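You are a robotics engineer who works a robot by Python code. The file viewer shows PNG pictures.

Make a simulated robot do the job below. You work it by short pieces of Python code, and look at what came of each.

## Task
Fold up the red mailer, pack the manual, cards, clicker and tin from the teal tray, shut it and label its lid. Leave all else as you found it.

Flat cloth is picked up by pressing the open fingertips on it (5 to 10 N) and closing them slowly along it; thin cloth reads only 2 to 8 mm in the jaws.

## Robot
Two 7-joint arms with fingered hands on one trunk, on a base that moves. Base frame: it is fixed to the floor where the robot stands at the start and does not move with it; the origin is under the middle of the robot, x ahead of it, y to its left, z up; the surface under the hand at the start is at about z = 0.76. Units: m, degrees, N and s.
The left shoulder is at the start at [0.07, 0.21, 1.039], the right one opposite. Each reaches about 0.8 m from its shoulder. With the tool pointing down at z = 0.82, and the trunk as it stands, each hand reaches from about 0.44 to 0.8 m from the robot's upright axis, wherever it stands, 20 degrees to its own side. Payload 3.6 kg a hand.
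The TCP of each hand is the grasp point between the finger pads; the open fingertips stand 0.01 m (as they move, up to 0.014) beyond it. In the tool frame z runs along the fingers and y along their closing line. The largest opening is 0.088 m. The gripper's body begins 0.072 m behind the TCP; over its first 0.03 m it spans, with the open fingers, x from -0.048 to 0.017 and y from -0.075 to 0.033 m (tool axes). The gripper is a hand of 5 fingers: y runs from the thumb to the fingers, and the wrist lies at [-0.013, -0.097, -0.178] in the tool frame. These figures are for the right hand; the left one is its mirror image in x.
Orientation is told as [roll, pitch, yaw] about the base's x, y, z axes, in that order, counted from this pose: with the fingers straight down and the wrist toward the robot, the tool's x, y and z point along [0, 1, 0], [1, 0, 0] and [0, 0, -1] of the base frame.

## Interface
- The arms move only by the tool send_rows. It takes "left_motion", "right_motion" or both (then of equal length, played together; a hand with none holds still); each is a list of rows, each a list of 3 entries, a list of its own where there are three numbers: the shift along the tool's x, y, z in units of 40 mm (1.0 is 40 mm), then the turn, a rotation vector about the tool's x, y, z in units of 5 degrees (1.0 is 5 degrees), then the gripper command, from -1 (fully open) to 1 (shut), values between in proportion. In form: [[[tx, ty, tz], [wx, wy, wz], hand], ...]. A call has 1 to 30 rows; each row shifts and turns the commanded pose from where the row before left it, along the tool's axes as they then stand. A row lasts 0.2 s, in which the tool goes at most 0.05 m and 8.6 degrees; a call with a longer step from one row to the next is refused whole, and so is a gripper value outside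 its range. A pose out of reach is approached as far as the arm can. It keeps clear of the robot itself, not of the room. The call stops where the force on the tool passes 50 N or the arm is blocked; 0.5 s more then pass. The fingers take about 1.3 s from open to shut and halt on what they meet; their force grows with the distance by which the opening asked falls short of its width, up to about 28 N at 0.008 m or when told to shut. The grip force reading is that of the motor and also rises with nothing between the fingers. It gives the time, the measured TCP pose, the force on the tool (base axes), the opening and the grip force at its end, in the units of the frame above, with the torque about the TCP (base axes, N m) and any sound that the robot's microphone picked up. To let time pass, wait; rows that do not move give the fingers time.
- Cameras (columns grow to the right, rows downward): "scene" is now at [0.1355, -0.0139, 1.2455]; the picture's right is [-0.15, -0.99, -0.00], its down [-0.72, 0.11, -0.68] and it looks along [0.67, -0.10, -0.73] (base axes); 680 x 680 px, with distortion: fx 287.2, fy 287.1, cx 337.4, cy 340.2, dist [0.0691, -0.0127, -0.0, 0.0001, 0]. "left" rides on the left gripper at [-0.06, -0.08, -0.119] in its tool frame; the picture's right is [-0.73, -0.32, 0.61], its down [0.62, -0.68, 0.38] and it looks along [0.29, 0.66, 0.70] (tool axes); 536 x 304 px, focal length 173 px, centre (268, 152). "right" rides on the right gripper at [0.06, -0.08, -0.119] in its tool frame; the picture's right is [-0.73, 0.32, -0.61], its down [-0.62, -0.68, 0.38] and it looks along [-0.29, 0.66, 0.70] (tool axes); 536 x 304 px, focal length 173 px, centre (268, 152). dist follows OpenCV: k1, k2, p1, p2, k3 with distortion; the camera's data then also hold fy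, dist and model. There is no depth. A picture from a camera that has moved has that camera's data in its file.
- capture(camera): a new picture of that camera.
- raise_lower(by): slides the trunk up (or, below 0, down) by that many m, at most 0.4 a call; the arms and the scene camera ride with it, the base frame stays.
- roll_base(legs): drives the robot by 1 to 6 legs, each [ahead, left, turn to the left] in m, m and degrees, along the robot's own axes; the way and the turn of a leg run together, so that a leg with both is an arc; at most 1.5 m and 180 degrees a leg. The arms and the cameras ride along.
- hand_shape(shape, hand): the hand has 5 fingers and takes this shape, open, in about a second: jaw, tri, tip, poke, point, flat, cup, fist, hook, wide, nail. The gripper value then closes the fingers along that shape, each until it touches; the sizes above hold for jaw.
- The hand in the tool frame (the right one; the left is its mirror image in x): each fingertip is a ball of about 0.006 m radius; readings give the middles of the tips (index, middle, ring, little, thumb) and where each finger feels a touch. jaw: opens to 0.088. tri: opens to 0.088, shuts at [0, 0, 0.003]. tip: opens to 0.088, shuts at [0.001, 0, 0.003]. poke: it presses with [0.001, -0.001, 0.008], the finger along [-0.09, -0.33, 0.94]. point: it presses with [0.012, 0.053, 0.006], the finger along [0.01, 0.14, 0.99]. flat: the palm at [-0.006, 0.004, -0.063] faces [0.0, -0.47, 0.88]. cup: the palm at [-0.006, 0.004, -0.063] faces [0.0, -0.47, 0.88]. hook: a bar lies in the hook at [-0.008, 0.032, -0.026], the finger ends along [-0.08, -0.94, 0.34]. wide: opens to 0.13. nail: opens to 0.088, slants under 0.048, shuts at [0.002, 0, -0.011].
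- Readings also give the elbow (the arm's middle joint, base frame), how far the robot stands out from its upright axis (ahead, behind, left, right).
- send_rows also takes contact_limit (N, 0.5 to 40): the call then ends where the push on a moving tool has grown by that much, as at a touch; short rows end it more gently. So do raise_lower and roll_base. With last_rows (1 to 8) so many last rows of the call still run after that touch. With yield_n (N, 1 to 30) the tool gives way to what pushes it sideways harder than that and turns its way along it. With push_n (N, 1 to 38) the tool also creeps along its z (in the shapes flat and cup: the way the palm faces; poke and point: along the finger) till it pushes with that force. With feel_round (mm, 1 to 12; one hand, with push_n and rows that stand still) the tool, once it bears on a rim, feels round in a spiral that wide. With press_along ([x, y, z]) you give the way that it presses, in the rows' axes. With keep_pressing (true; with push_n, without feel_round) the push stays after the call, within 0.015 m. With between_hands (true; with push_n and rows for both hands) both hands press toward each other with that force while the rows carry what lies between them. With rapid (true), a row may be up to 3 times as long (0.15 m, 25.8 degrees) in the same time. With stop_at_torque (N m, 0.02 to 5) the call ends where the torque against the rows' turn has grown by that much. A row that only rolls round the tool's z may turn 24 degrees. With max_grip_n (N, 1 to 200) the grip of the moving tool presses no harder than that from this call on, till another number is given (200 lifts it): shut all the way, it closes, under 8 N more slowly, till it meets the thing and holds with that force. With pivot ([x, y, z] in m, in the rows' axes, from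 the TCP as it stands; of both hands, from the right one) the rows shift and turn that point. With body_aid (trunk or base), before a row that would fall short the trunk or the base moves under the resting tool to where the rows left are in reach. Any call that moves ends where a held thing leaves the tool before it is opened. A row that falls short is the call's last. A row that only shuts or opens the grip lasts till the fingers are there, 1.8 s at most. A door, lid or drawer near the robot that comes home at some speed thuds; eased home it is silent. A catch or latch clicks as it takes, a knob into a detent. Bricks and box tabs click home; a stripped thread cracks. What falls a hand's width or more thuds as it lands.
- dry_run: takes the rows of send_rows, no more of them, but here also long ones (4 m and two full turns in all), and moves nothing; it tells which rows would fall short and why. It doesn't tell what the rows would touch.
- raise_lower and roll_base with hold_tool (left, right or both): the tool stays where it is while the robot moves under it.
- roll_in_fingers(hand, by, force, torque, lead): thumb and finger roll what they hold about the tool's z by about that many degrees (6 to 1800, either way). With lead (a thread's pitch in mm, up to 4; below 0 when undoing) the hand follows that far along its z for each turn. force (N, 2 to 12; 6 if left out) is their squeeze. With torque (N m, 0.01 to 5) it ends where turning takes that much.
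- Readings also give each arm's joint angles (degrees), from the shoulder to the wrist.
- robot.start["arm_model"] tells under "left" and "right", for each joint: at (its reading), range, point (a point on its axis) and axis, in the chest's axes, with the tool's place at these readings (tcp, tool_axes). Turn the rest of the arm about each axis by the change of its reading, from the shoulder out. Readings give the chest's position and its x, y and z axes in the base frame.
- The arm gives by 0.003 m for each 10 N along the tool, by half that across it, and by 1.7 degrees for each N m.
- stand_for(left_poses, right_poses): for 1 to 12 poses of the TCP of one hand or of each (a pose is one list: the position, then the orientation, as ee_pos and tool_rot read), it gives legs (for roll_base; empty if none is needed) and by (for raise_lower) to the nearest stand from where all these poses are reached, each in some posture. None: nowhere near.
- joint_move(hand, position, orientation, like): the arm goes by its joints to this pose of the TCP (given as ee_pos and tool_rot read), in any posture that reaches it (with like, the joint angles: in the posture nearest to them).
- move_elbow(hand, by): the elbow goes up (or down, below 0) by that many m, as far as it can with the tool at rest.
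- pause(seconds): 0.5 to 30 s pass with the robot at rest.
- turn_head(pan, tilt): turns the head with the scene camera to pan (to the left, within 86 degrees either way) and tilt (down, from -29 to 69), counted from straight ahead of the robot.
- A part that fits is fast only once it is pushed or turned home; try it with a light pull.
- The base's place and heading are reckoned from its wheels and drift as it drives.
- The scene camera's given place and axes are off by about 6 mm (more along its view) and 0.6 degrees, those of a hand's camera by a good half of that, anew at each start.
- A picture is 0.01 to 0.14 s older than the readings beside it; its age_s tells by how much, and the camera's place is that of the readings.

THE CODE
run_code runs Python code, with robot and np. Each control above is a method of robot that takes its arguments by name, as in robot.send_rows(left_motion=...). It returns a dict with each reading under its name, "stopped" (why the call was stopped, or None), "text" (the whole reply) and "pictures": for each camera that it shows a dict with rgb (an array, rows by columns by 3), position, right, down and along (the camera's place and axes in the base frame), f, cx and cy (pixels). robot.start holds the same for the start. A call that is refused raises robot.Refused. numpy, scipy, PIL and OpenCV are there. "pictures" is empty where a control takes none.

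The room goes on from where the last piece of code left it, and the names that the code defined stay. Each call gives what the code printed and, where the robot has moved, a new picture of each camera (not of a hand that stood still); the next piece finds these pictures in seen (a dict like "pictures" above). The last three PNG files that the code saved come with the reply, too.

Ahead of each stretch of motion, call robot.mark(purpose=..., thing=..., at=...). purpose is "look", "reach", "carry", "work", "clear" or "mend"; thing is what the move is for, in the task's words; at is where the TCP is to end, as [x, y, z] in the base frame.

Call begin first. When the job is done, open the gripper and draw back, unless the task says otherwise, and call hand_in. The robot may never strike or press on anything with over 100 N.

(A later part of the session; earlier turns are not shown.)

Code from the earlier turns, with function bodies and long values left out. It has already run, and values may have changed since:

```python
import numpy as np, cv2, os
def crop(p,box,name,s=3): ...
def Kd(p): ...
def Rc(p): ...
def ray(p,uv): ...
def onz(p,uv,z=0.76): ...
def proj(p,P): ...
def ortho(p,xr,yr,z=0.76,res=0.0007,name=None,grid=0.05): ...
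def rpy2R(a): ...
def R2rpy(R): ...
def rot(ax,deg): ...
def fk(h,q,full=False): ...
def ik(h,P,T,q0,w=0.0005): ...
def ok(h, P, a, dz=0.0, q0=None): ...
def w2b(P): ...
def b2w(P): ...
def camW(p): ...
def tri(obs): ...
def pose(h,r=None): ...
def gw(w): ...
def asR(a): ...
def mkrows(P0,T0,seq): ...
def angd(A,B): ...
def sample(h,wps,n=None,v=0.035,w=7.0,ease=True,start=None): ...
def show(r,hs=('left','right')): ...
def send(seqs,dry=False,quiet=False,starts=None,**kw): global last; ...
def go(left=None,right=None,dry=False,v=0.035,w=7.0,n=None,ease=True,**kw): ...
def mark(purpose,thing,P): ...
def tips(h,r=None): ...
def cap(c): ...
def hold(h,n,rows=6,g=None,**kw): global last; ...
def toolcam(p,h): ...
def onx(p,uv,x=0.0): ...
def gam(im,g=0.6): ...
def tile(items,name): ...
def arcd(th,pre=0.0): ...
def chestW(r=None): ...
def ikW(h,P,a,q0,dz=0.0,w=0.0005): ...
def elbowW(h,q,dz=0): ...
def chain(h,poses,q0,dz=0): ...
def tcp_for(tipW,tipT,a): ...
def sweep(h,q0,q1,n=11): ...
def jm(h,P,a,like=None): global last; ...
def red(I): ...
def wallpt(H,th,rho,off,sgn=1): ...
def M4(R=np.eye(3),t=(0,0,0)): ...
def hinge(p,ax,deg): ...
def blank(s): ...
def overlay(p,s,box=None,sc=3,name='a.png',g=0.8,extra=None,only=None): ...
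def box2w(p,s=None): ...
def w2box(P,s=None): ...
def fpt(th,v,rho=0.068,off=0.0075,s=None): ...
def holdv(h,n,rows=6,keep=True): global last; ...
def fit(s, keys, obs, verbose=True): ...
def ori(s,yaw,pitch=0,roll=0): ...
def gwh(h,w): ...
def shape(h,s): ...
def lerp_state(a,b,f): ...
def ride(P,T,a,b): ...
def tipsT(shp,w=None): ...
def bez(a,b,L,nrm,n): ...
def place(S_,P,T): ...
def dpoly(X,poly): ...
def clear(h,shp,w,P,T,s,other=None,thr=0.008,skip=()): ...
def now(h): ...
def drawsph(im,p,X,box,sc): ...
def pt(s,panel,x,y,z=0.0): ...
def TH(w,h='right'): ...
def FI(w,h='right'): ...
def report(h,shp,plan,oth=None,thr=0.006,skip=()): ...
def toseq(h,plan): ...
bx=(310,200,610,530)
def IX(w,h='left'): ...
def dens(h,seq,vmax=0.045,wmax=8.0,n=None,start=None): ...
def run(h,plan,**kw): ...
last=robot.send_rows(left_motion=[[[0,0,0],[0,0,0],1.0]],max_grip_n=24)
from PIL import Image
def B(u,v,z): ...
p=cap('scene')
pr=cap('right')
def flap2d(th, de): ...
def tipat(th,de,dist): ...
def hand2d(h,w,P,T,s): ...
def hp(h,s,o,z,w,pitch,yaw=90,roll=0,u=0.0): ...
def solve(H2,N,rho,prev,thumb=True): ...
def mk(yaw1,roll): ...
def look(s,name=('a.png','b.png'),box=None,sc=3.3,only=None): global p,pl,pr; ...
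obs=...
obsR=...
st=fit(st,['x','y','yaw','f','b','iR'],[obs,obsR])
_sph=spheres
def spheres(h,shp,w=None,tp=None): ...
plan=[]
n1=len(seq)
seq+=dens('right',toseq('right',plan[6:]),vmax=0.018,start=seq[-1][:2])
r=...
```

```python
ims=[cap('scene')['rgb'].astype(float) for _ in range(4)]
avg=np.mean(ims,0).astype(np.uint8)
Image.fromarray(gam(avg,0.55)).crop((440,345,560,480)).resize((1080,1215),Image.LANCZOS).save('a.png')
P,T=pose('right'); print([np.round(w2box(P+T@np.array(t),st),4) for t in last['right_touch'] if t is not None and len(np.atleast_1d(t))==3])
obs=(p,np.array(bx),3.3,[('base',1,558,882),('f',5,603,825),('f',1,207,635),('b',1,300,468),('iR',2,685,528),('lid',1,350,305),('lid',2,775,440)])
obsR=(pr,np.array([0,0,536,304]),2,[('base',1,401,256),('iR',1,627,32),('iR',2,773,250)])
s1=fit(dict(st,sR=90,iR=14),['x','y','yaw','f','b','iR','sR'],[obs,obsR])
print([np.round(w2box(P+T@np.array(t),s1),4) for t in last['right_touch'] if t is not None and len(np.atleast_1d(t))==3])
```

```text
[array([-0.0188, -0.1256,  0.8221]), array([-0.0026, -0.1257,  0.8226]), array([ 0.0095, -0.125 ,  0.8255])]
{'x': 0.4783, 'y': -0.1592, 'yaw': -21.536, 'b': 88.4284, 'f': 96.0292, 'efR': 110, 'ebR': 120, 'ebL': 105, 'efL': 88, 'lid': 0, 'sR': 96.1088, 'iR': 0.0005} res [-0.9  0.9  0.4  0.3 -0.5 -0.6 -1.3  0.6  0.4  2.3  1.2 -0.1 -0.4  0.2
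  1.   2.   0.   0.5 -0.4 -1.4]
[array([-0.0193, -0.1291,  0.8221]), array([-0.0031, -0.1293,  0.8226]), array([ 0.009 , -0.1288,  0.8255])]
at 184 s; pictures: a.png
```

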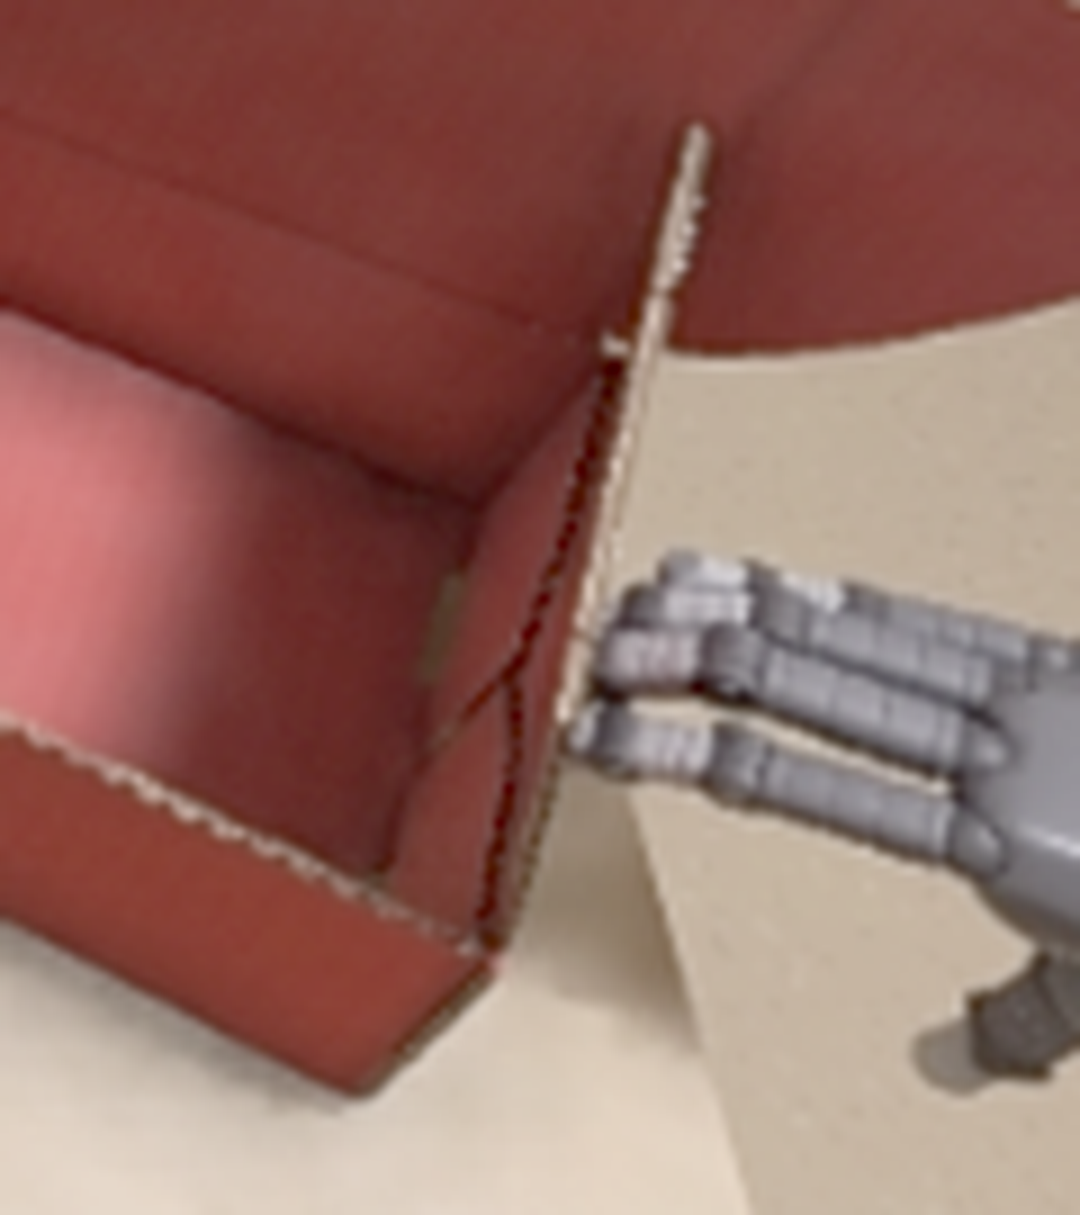

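```python
st.update(efR=90,ebR=90,sR=90,iR=5)
c=box2w([0,-0.0015,0],st); st.update(x=float(c[0]),y=float(c[1]))
def span(fo,fz,to,tz):
    d=np.array([to-fo,tz-fz]); return fo,fz,float(np.linalg.norm(d)-0.012),float(np.degrees(np.arctan2(d[1],d[0])))
plan=[]
for (o,z,w,pi),de in [((0.009,0.085,0.10,-36),5),((0.007,0.108,0.085,-43),5),((-0.002,0.124,0.074,-48),12),((-0.016,0.127,0.069,-50),28),(span(-0.029,0.122,0.020,0.064),45),(span(-0.040,0.112,0.009,0.062),62),(span(-0.047,0.101,0.0075,0.060),78)]:
    P,T=hp('right',st,o,z,w,pi,yaw=90,roll=2,u=-0.002); plan.append((P,T,w,dict(st,iR=de)))
report('right','wide',plan,now('left'),thr=0.012)
seq=dens('right',toseq('right',plan),vmax=0.014,wmax=6)
r=send({'right':seq},dry=True); print(len(seq))
if 'every row is in reach' in r['text']:
    mark('work','red mailer right inner wall',plan[-1][0])
    r=send({'right':seq},quiet=True); show(r)
    look(dict(st,iR=78))
```

```text
[-0.011 -0.175  0.811] [ -2. -36.  68.] 0.1 ['sR:f0_8 4', 'iR:f0_8 2']
[-0.011 -0.166  0.837] [ -2. -43.  68.] 0.085 ['iR:f0_8 2']
[-0.011 -0.15   0.854] [ -2. -48.  68.] 0.074 ['iR:f0_8 -1']
[-0.011 -0.134  0.858] [ -2. -50.  68.] 0.069 ['iR:f0_8 -1']
[-0.011 -0.119  0.855] [ -2. -50.  68.] 0.064 ['iR:f0_8 0']
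[-0.011 -0.108  0.849] [ -2. -46.  68.] 0.058 ['efR:th_10 4', 'sR:th_10 2', 'iR:f0_8 -0']
[-0.011 -0.104  0.843] [ -2. -37.  68.] 0.056 ['efR:th_10 3', 'ebR:th_10 11', 'sR:th_10 0', 'iR:f0_8 0']
every row is in reach
right fingertips at the last pose, as now bent (base frame): [[0.5, -0.416, 0.877], [0.514, -0.419, 0.877], [0.527, -0.423, 0.882], [0.536, -0.438, 0.894], [0.482, -0.508, 0.808]]
10
L pos [ 0.5563 -0.0763  0.7994] rpy [  59.1    2.2 -118.6] F [ 3.5  2.5 27.1] M [0.43 0.73 0.13] w 0.0052 gf 24.2 q [  66   21 -105   78   -9    5    6]
R pos [ 0.4274 -0.255   0.8416] rpy [ -2. -37.  68.] F [-0.2 -2.1  2.3] M [ 0.1  -0.06  0.  ] w 0.0612 gf 0.1 q [  73   75 -117   97   15   42   42]
   > left_still pressing with: 25
   > left_touch: [[-0.0077, 0.0047, 0.003], [0.0069, 0.0001, 0.0015], [0.0225, -0.0024, -0.0012], -, [-0.0009, -0.001, -0.0004]]
   > right_touch: [-, [-0.0052, 0.0358, 0.01], -, -, -]
   > right joints allow a turn about the tool's z of: [40.0, -240.0]
at 187 s; pictures: scene, right, a.png, b.png
```

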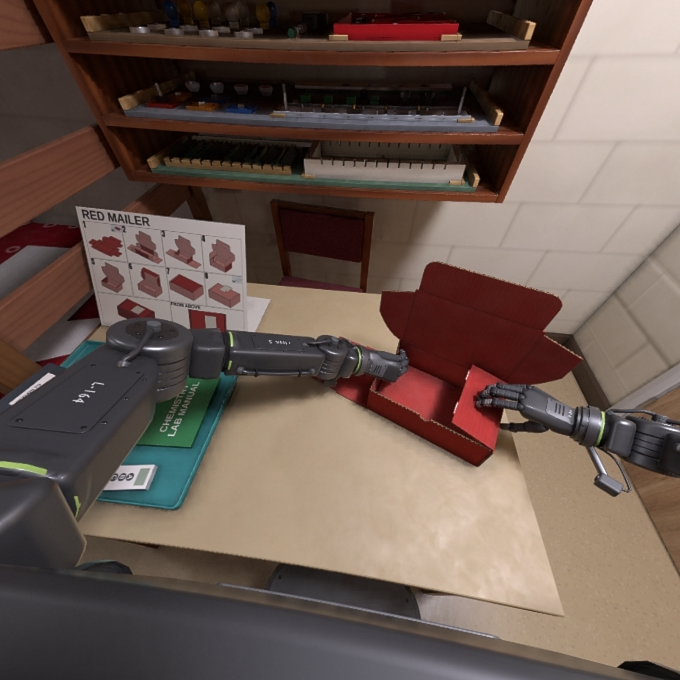

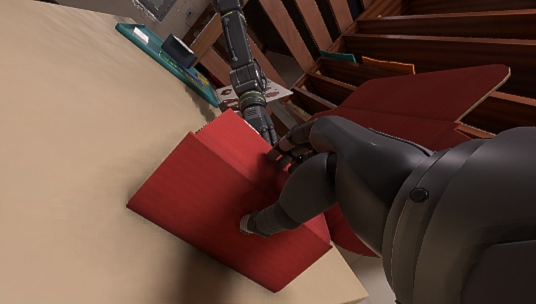

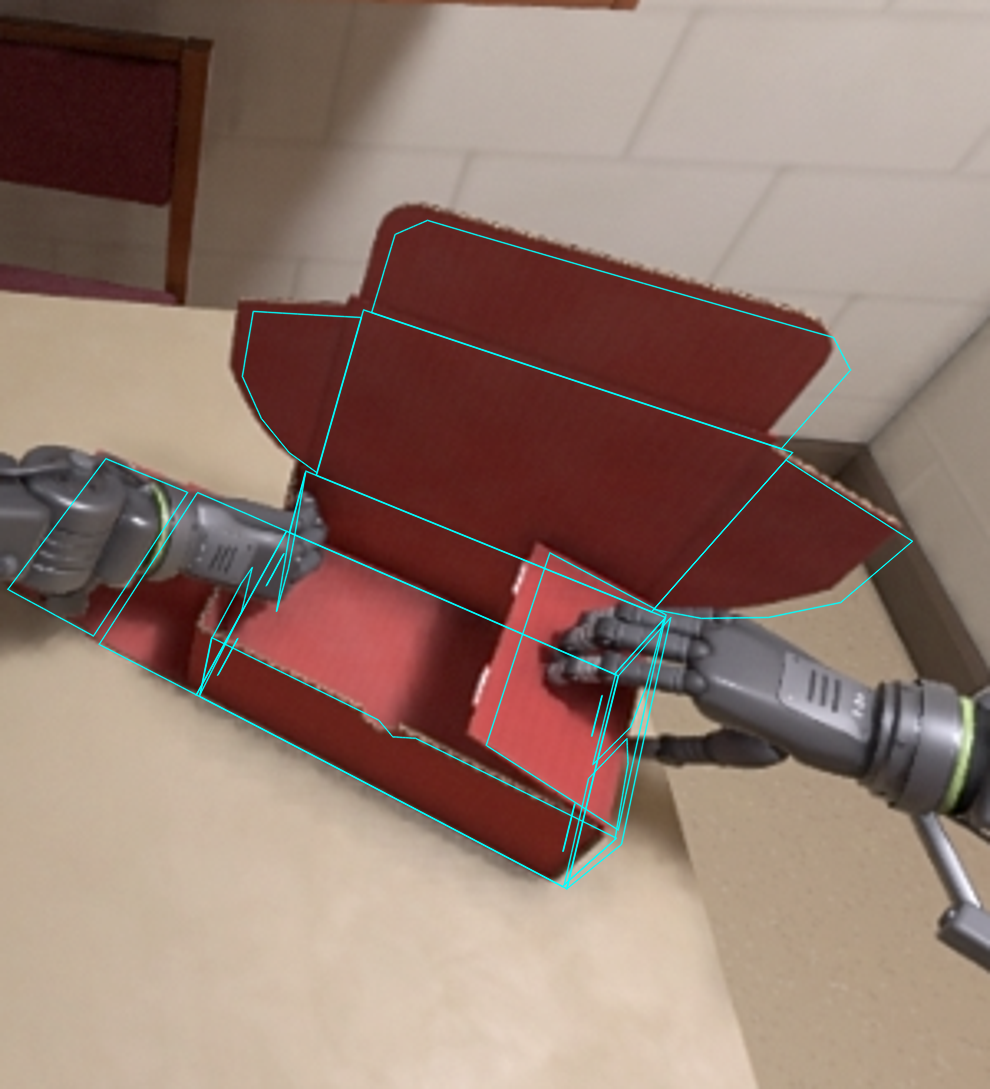

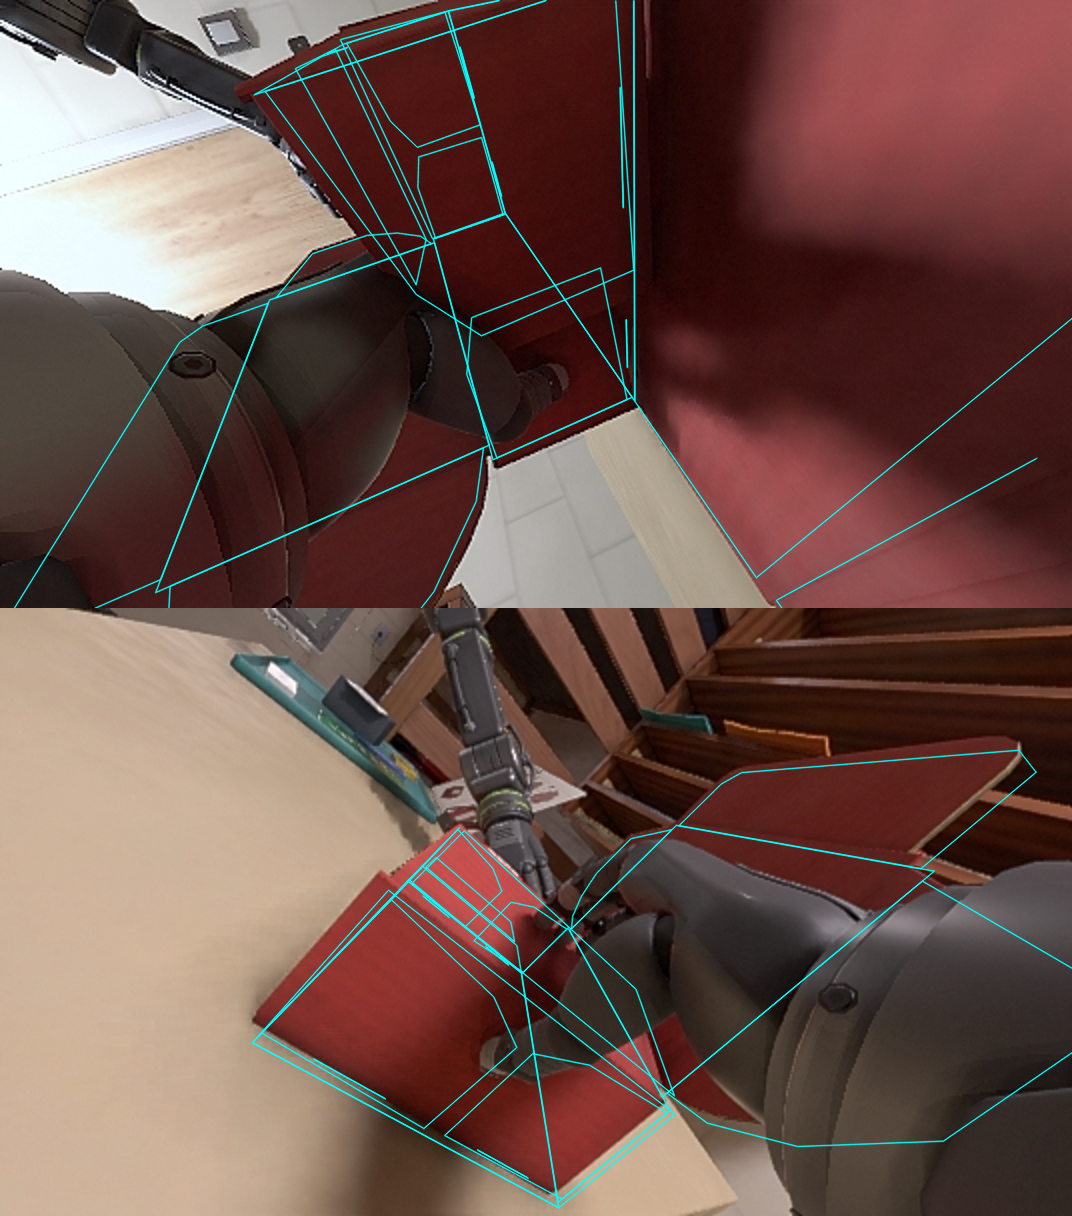

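```python
obs=(p,np.array(bx),3.3,[('base',1,553,880),('iR',1,467,735),('iR',2,537,543),('sR',1,615,828),('f',1,203,630),('b',1,298,465)])
obsR=(pr,np.array([0,0,536,304]),2,[('base',1,255,410),('sR',1,385,265),('iR',1,460,217),('base',2,553,585),('sR',2,665,490)])
s1=fit(dict(st,iR=78),['x','y','yaw','iR','sR'],[obs,obsR])
s2=fit(dict(st,iR=78),['x','y','z','yaw','iR','sR'],[obsR])
P,T=pose('right')
for s in (s1,s2): print([np.round(w2box(P+T@np.array(t),s),4) for t in last['right_fingertips']])
Image.fromarray(gam(pr['rgb'],0.7)).crop((110,90,370,304)).resize((1300,1070),Image.BICUBIC).save('b.png')
avg=np.mean([cap('scene')['rgb'].astype(float) for _ in range(4)],0).astype(np.uint8)
Image.fromarray(gam(avg,0.6)).crop((430,345,550,480)).resize((1080,1215),Image.LANCZOS).save('a.png')
```

```text
{'x': 0.4784, 'y': -0.1572, 'yaw': -23.2034, 'b': 90.5, 'f': 92, 'efR': 90, 'ebR': 90, 'ebL': 105, 'efL': 88, 'lid': 0, 'sR': 90.5331, 'iR': 77.2107} res [-1.   1.8  0.3  1.5  0.4  2.3 -4.3  3.9 -1.  -0.   0.2  0.6  1.1  1.9
  0.8  1.3  1.1  0.2 -0.8 -0.2 -0.6  0.6]
{'x': 0.4774, 'y': -0.1576, 'yaw': -23.3575, 'b': 90.5, 'f': 92, 'efR': 90, 'ebR': 90, 'ebL': 105, 'efL': 88, 'lid': 0, 'sR': 90.4224, 'iR': 78.6373, 'z': 0.7626} res [ 0.1  0.6  0.2 -0.7  0.1  0.1 -0.7 -0.2  0.1  0.3]
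[array([-0.0146, -0.0799,  0.8602]), array([-0.0009, -0.0804,  0.8603]), array([ 0.0138, -0.0816,  0.8641]), array([ 0.0256, -0.0888,  0.8712]), array([-0.0073, -0.1377,  0.8166])]
[array([-0.0136, -0.0792,  0.8602]), array([ 1.000e-04, -7.970e-02,  8.603e-01]), array([ 0.0148, -0.0808,  0.8641]), array([ 0.0266, -0.088 ,  0.8712]), array([-0.0062, -0.1369,  0.8166])]
at 187 s; pictures: b.png, a.png
```

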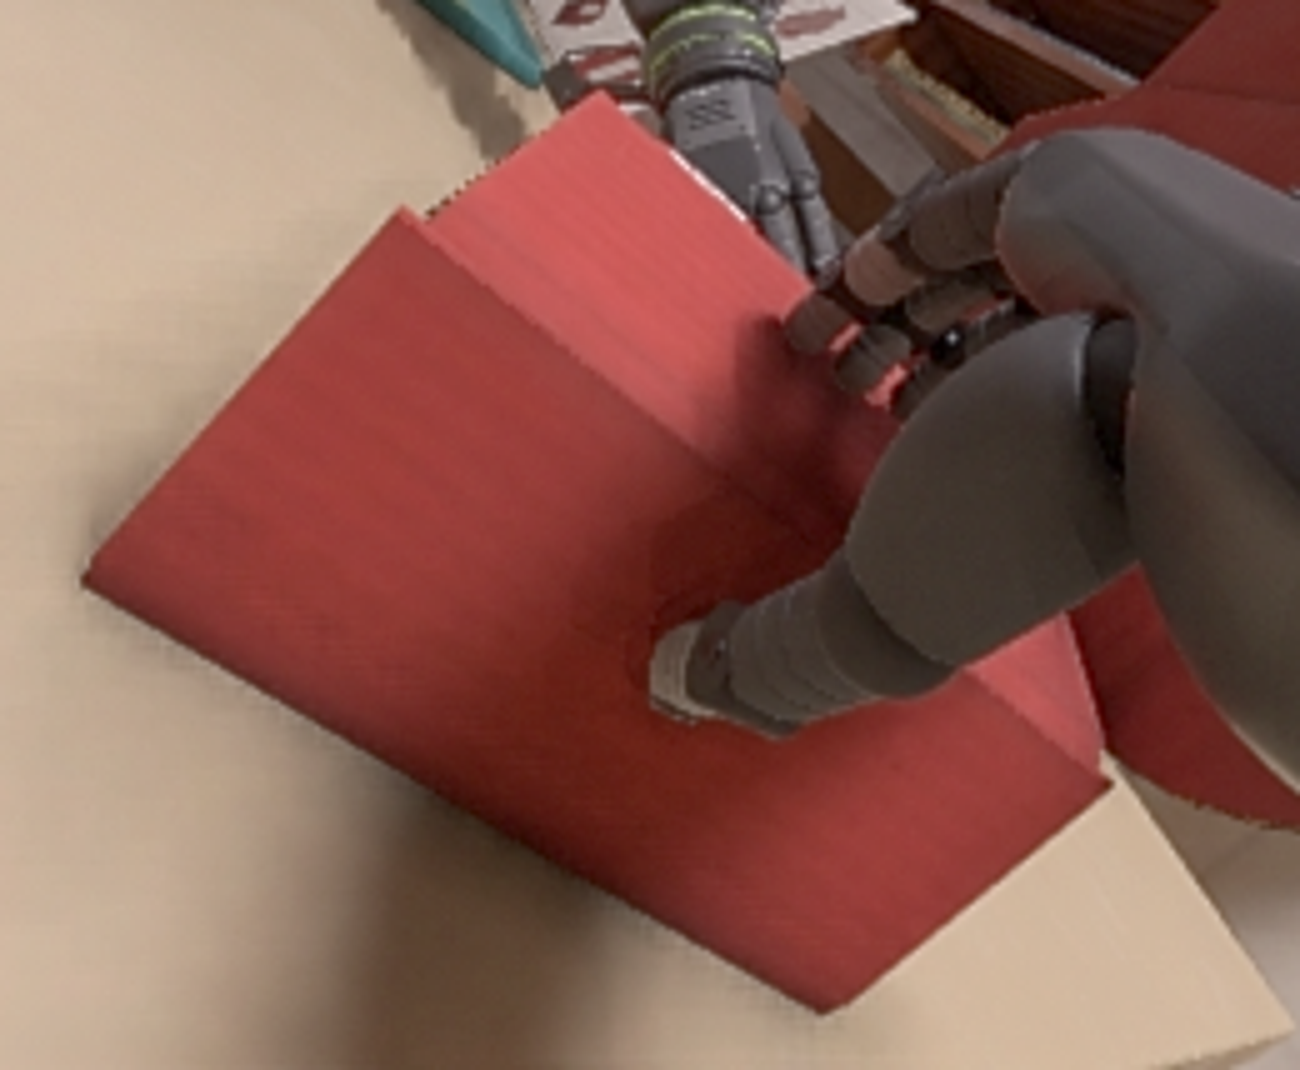

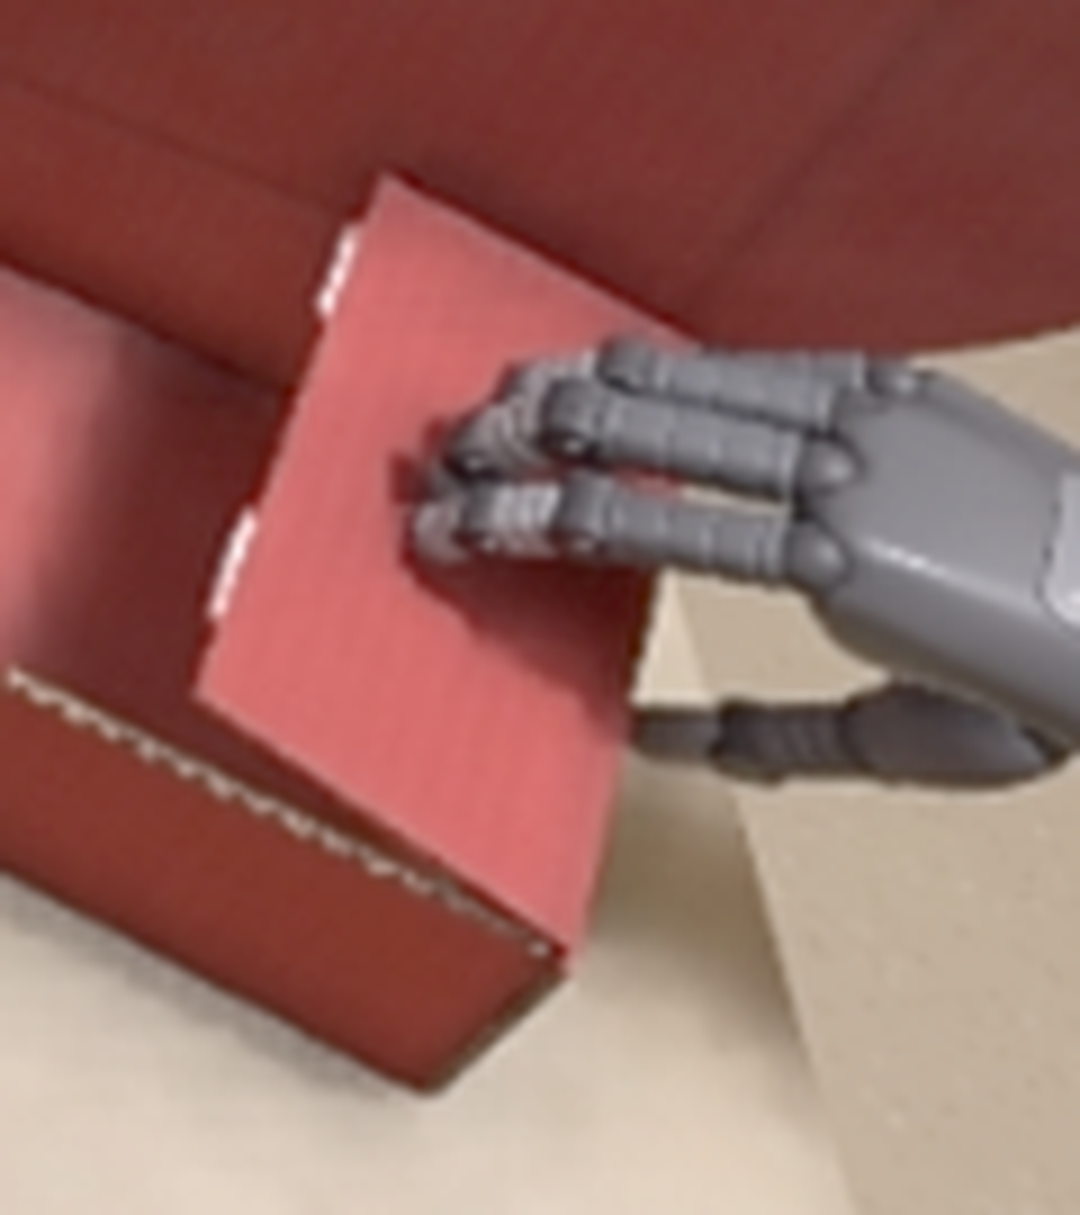

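```python
st=dict(s2); st.pop('z'); st.update(sR=90)
plan=[]
for (o,z,w,pi),de in [(span(-0.049,0.089,0.008,0.057),90),(span(-0.052,0.073,0.0072,0.051),110),(span(-0.047,0.056,0.0072,0.042),130),(span(-0.036,0.043,0.007,0.035),150),(span(-0.024,0.036,0.007,0.032),168),(span(-0.015,0.034,0.007,0.033),180)]:
    P,T=hp('right',st,o,z,w,pi,yaw=90,roll=2,u=-0.002); plan.append((P,T,w,dict(st,iR=de)))
report('right','wide',plan,now('left'),thr=0.012)
seq=dens('right',toseq('right',plan),vmax=0.008,wmax=4)
seq+=[(seq[-1][0],seq[-1][1],1.0)]*2
r=send({'right':seq},dry=True); print(len(seq))
if 'every row is in reach' in r['text']:
    mark('work','red mailer right inner wall',plan[-1][0])
    r=send({'right':seq},quiet=True,contact_limit=12); show(r)
    look(dict(st,iR=180))
```

```text
[-0.011 -0.103  0.836] [ -2. -29.  67.] 0.053 ['efR:th_10 3', 'ebR:th_10 11', 'sR:th_10 1', 'iR:f0_8 -2']
[-0.011 -0.101  0.825] [ -2. -20.  67.] 0.051 ['efR:th_10 2', 'ebR:th_10 11', 'sR:th_10 -0', 'iR:f0_8 -0']
[-0.011 -0.103  0.813] [ -2. -14.  67.] 0.044 ['efR:th_10 2', 'ebR:th_10 11', 'sR:th_10 -0', 'iR:f0_8 -1']
[-0.011 -0.108  0.803] [ -2. -11.  67.] 0.032 ['efR:th_10 2', 'ebR:th_10 11', 'sR:th_10 -0', 'iR:f0_8 -0']
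[-0.011 -0.114  0.798] [-2. -7. 67.] 0.019 ['efR:th_10 2', 'ebR:th_10 11', 'sR:th_10 -0', 'iR:f0_8 1']
[-0.011 -0.119  0.797] [-2. -3. 67.] 0.01 ['efR:th_10 2', 'ebR:f2_8 5', 'sR:th_10 -0', 'iR:f2_8 1']
every row is in reach
right fingertips at the last pose, as now bent (base frame): [[0.493, -0.433, 0.794], [0.506, -0.437, 0.795], [0.52, -0.441, 0.798], [0.531, -0.445, 0.808], [0.478, -0.503, 0.791]]
12
L pos [ 0.5574 -0.077   0.8009] rpy [  59.1    2.2 -118.5] F [ 3.9  3.2 24.8] M [0.48 0.69 0.16] w 0.0052 gf 24.4 q [  67   22 -105   78   -9    4    6]
R pos [ 0.4185 -0.2667  0.7935] rpy [-1.9 -2.3 66.6] F [-3.  -7.8  0.2] M [ 0.02 -0.   -0.05] w 0.015 gf 18.5 q [ 104   64 -148  107  -38   14  100]
   > left_mean force: [2.35, 3.77, 23.59]
   > left_still pressing with: 25
   > left_touch: [[-0.0085, 0.0037, 0.002], [0.0068, 0.0001, 0.0012], [0.0223, -0.0029, -0.003], -, [-0.0012, -0.0014, -0.0002]]
   > right_mean force: [-0.89, -4.55, 0.28]
   > right_touch: [[0.0044, 0.0045, 0.0019], [-0.0089, 0.005, 0.0006], -, -, [-0.0002, -0.0046, 0.0009]]
   > right joints allow a turn about the tool's z of: [0.0, -270.0]
at 191 s; pictures: scene, right, a.png, b.png
```

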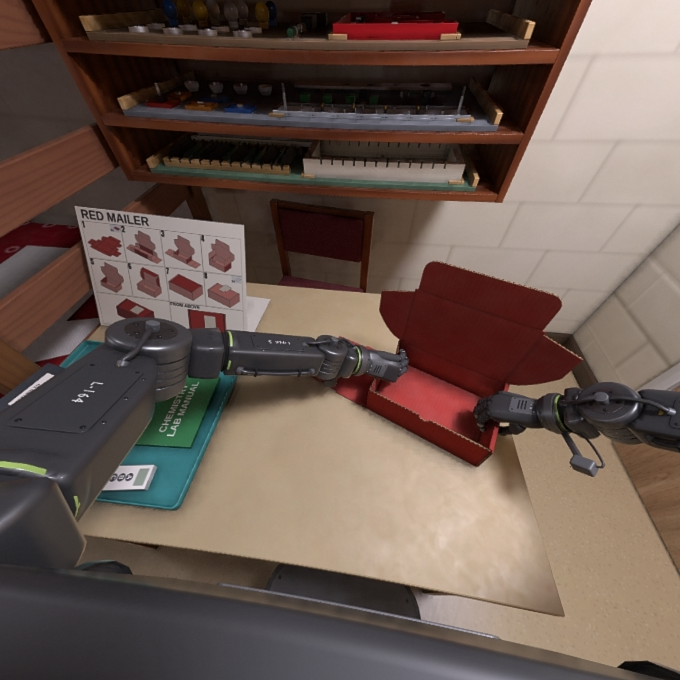

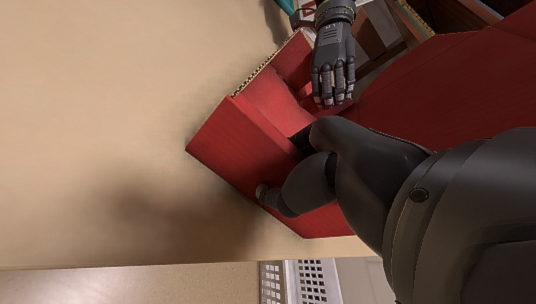

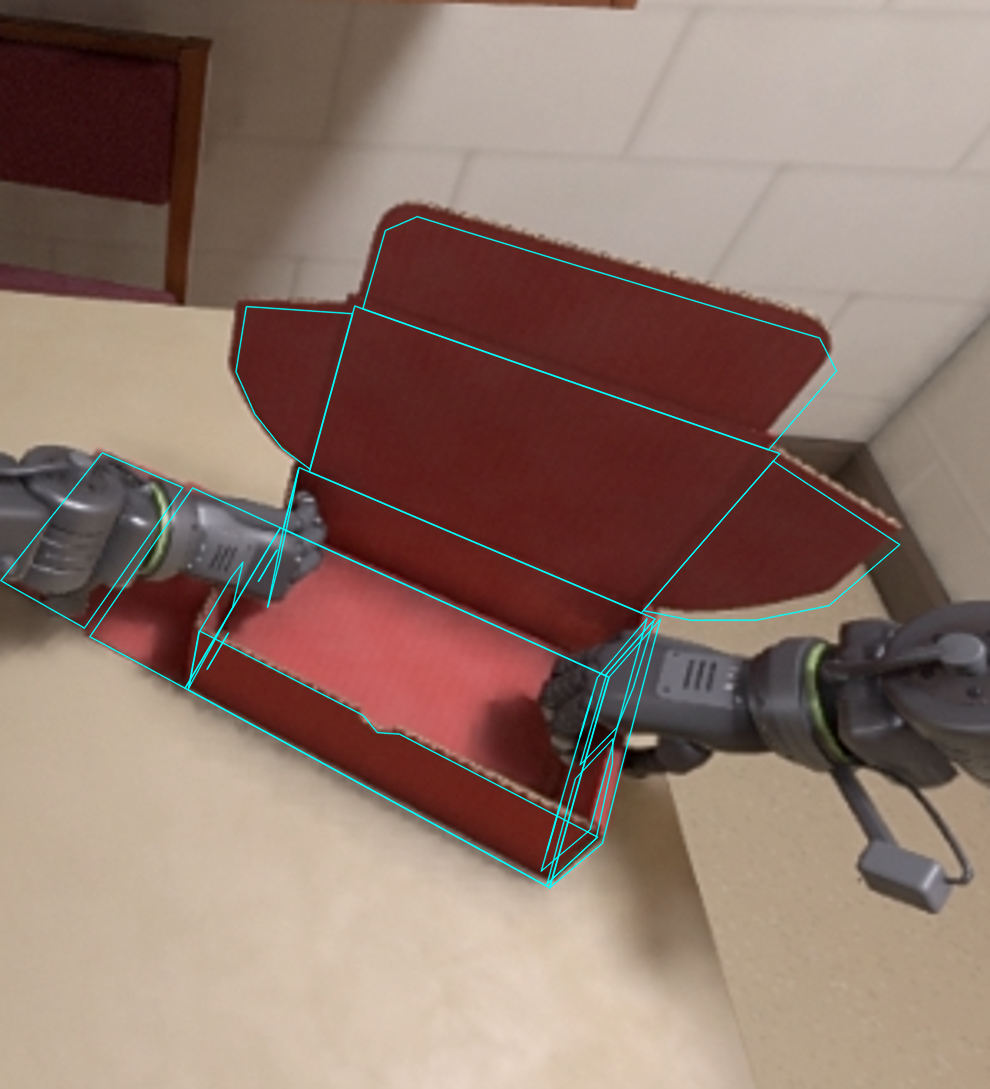

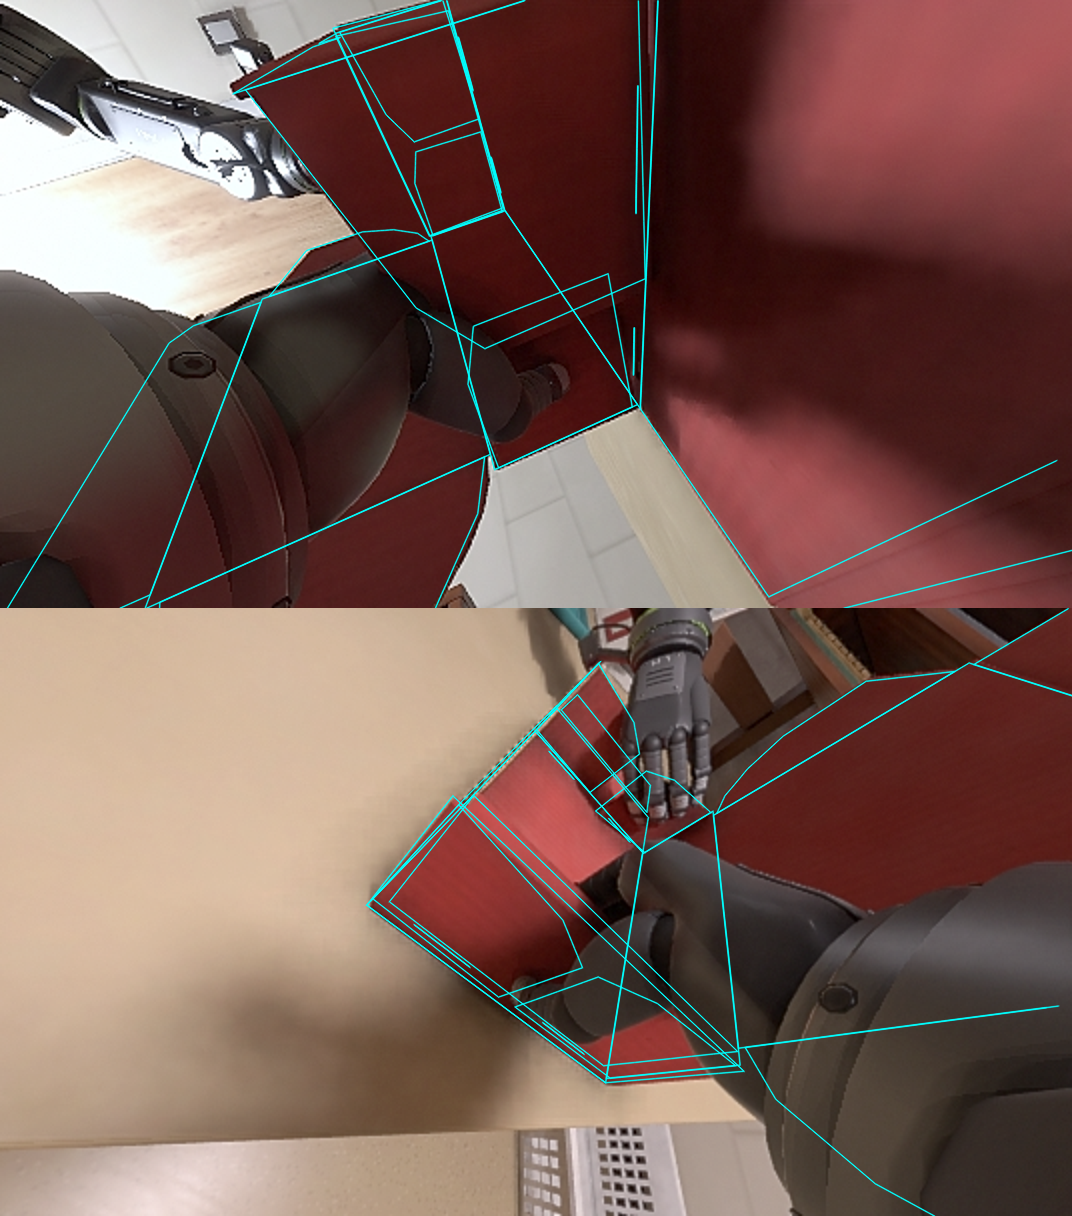

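```python
P,T=pose('right'); Rb=rot([0,0,1],st['yaw'])
mark('work','red mailer right inner wall',P)
dn=[float(x) for x in T.T@np.array([0,0,-1.])]
P1=P+Rb@np.array([0,-0.001,0])
r=send({'right':[(P1,T,1.0)]*6},push_n=16,press_along=dn,keep_pressing=True)
print(r['text'])
```

```text
R pos [ 0.4195 -0.265   0.7925] rpy [-2.2 -2.5 66.5] F [ 0.1 -7.1 17.1] M [-0.03  0.    0.02] w 0.01 gf 23.4 q [ 102   64 -147  106  -37   14  100]
   > left_mean force: [2.96, 2.39, 24.0]
   > left_still pressing with: 25
   > left_touch: [[-0.0079, 0.0035, 0.0011], [0.0071, -0.0011, 0.0012], [0.0221, -0.002, -0.0016], -, [-0.001, -0.0009, 0.0004]]
   > right_mean force: [-1.23, -7.03, 14.78]
   > right_still pressing with: 16
   > right_touch: [[0.0071, 0.0038, 0.0021], [-0.0093, 0.0051, 0.0007], [-0.0229, 0.006, -0.0013], [-0.0361, 0.0058, -0.0109], [0.0015, -0.005, 0.0012]]
   > right joints allow a turn about the tool's z of: [0.0, -270.0]
t: 192.5
left_ee_pos: [0.5983, -0.2648, 0.8]
left_tool_rot: [59.1, 2.2, -111.0]
left_force: [3.0, 2.4, 24.2]
left_mean force: [2.96, 2.39, 24.0]
left_still pressing with: 25
left_torque: [0.36, 0.79, 0.16]
left_width: 0.0052
left_grasp_force: 23.6
left_shape: jaw
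left_fingertips: [[-0.0078, 0.0069, 0.0034], [0.0083, 0.0042, 0.0015], [0.0229, 0.0022, -0.001], [0.0366, 0.003, -0.0105], [-0.0012, -0.0044, -0.0007]]
left_touch: [[-0.0079, 0.0035, 0.0011], [0.0071, -0.0011, 0.0012], [0.0221, -0.002, -0.0016], -, [-0.001, -0.0009, 0.0004]]
left_joint angles: [66.6, 21.3, -105.1, 77.8, -8.6, 4.8, 5.9]
left_elbow: [0.3299, 0.0729, 1.0452]
right_ee_pos: [0.4875, -0.4708, 0.7925]
right_tool_rot: [-2.2, -2.5, 74.0]
right_force: [1.0, -7.0, 17.1]
right_mean force: [-1.23, -7.03, 14.78]
right_still pressing with: 16
right_torque: [-0.03, 0.0, 0.02]
right_width: 0.01
right_grasp_force: 23.4
right_shape: wide
right_fingertips: [[0.0072, 0.0069, 0.0019], [-0.0089, 0.0076, 0.0007], [-0.0221, 0.0094, -0.001], [-0.0366, 0.0089, -0.0109], [0.0009, -0.0075, 0.001]]
right_touch: [[0.0071, 0.0038, 0.0021], [-0.0093, 0.0051, 0.0007], [-0.0229, 0.006, -0.0013], [-0.0361, 0.0058, -0.0109], [0.0015, -0.005, 0.0012]]
right_joint angles: [102.3, 63.7, -147.1, 106.3, -37.2, 14.4, 99.7]
right_elbow: [0.3197, -0.7125, 1.176]
right joints allow a turn about the tool's z of: [0.0, -270.0]
trunk travel left (down, up): [-0.707, 0.233]
robot x, y, heading: [0.0371, -0.2628, 7.5]
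stands out: [0.577, 0.267, 0.368, 0.555]
chest position: [0.0329, -0.2656, 1.1701]
chest axes: [[0.9913, 0.1318, 0.0015], [-0.1318, 0.9913, 0.0007], [-0.0014, -0.0008, 1.0]]
head pan, tilt: [7.9, 50.1]
at 192 s; pictures: scene, right
```

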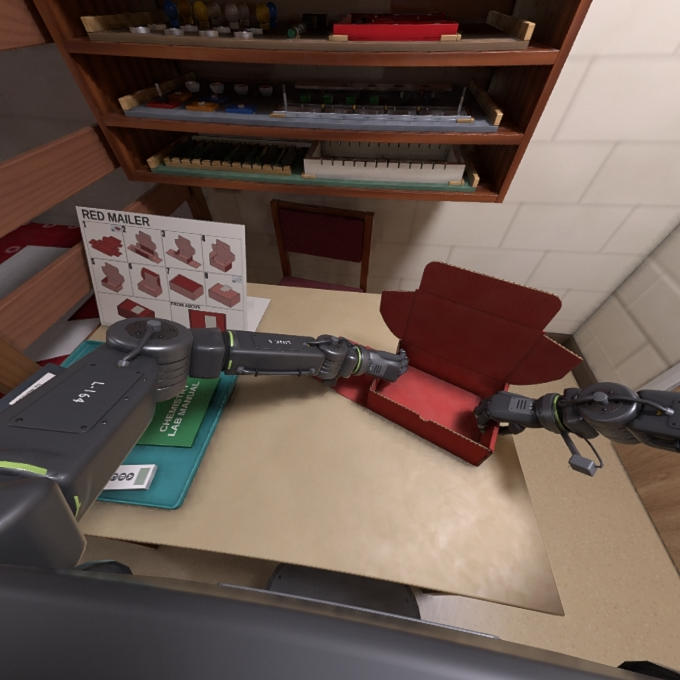

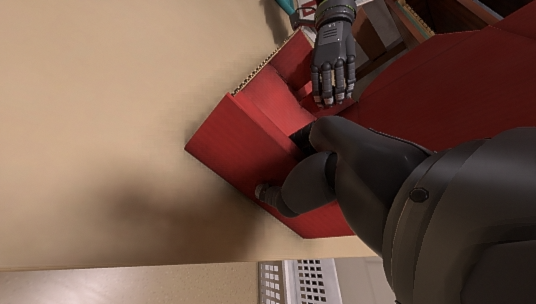

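```python
avg=np.mean([cap('scene')['rgb'].astype(float) for _ in range(5)],0).astype(np.uint8)
Image.fromarray(gam(avg,0.5)).crop((440,365,530,475)).resize((1080,1320),Image.LANCZOS).save('a.png')
avg=np.mean([cap('right')['rgb'].astype(float) for _ in range(3)],0).astype(np.uint8)
Image.fromarray(gam(avg,0.6)).crop((175,60,375,250)).resize((1200,1140),Image.LANCZOS).save('b.png')
P,T=pose('right'); print([np.round(w2box(P+T@np.array(t),st),4) for t in last['right_touch']])
print(last.keys())
```

```text
[array([-0.0176, -0.1177,  0.7903]), array([-0.0012, -0.1165,  0.7924]), array([ 0.0123, -0.1157,  0.7949]), array([ 0.0251, -0.1164,  0.805 ]), array([-0.012 , -0.1265,  0.791 ])]
dict_keys(['stopped', 'text', 't', 'left_ee_pos', 'left_tool_rot', 'left_force', 'left_mean force', 'left_still pressing with', 'left_torque', 'left_width', 'left_grasp_force', 'left_shape', 'left_fingertips', 'left_touch', 'left_joint angles', 'left_elbow', 'right_ee_pos', 'right_tool_rot', 'right_force', 'right_mean force', 'right_still pressing with', 'right_torque', 'right_width', 'right_grasp_force', 'right_shape', 'right_fingertips', 'right_touch', 'right_joint angles', 'right_elbow', "right joints allow a turn about the tool's z of", 'trunk travel left (down, up)', 'robot x, y, heading', 'stands out', 'chest position', 'chest axes', 'head pan, tilt', 'pictures'])
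at 192 s; pictures: a.png, b.png
```

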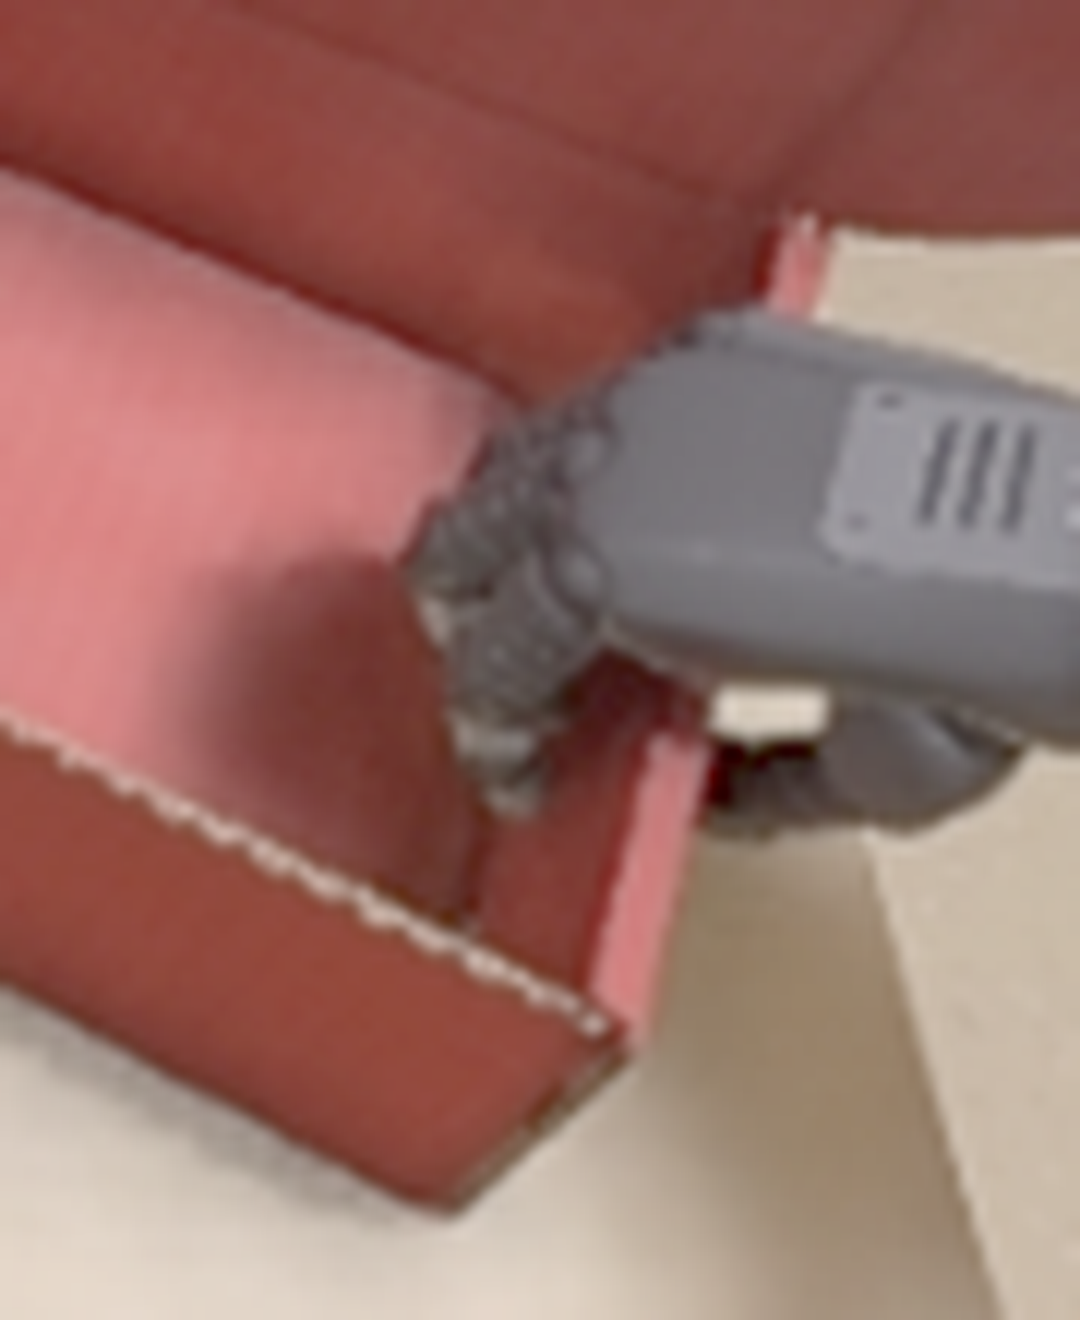

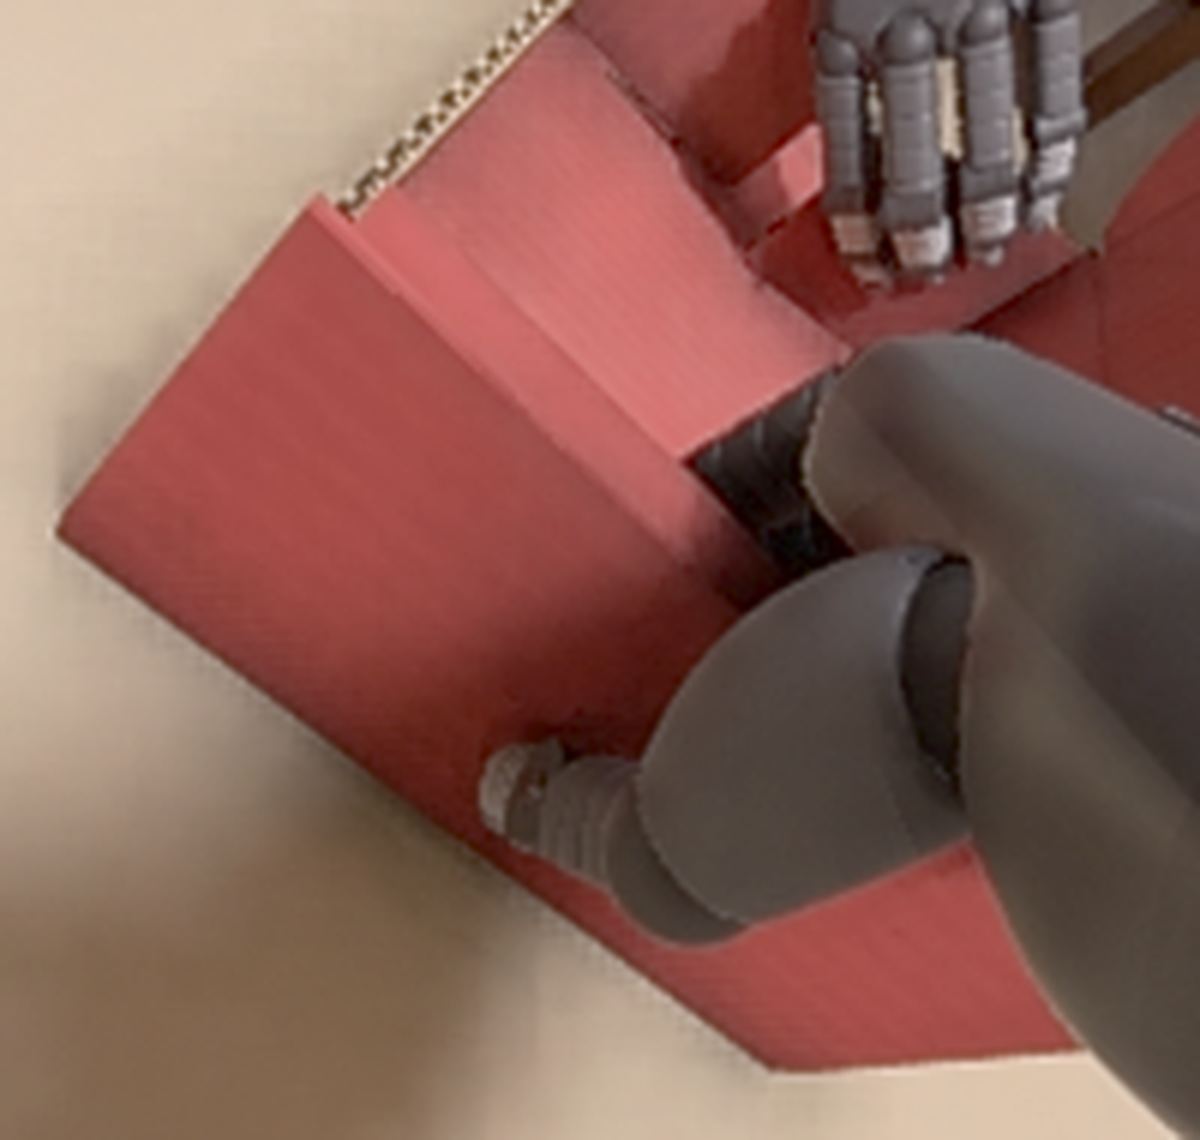

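```python
P,T=pose('right')
mark('work','red mailer right inner wall',P-[0,0,0.008])
P1=P+Rb@np.array([0,-0.0015,0]); P2=P+Rb@np.array([0,-0.003,0])
r=send({'right':[(P1,T,1.0)]+[(P2,T,1.0)]*8},push_n=22,press_along=dn,keep_pressing=True,max_grip_n=10)
P,T=pose('right'); print([np.round(w2box(P+T@np.array(t),st),4) for t in last['right_touch'] if t is not None and len(np.atleast_1d(t))==3])
```

```text
R pos [ 0.419  -0.2654  0.7777] rpy [-2.1 -2.3 66.6] F [-0.4 -0.5  8.9] M [-0.04  0.02  0.03] w 0.0101 gf 10.0 q [  97   64 -144  104  -36   14   97]
   > left_mean force: [2.08, 1.66, 25.03]
   > left_still pressing with: 25
   > left_touch: [[-0.0073, 0.0043, 0.0016], [0.0058, 0.0002, 0.0008], [0.022, -0.0023, -0.0024], -, [-0.0014, -0.0005, 0.0006]]
   > right_mean force: [-0.34, -0.07, 9.62]
   > right_still pressing with: 22
   > right_touch: [[0.004, 0.0047, 0.0023], [-0.0099, 0.0044, 0.0018], [-0.0235, 0.0052, 0.0001], [-0.0356, 0.0061, -0.0101], [-0.0001, -0.0039, 0.0011]]
   > right joints allow a turn about the tool's z of: [10.0, -260.0]
[array([-0.0148, -0.1173,  0.7754]), array([-0.0009, -0.1176,  0.7764]), array([ 0.0126, -0.1169,  0.7787]), array([ 0.0244, -0.1165,  0.7893]), array([-0.0107, -0.1259,  0.7764])]
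at 195 s; pictures: scene, right
```

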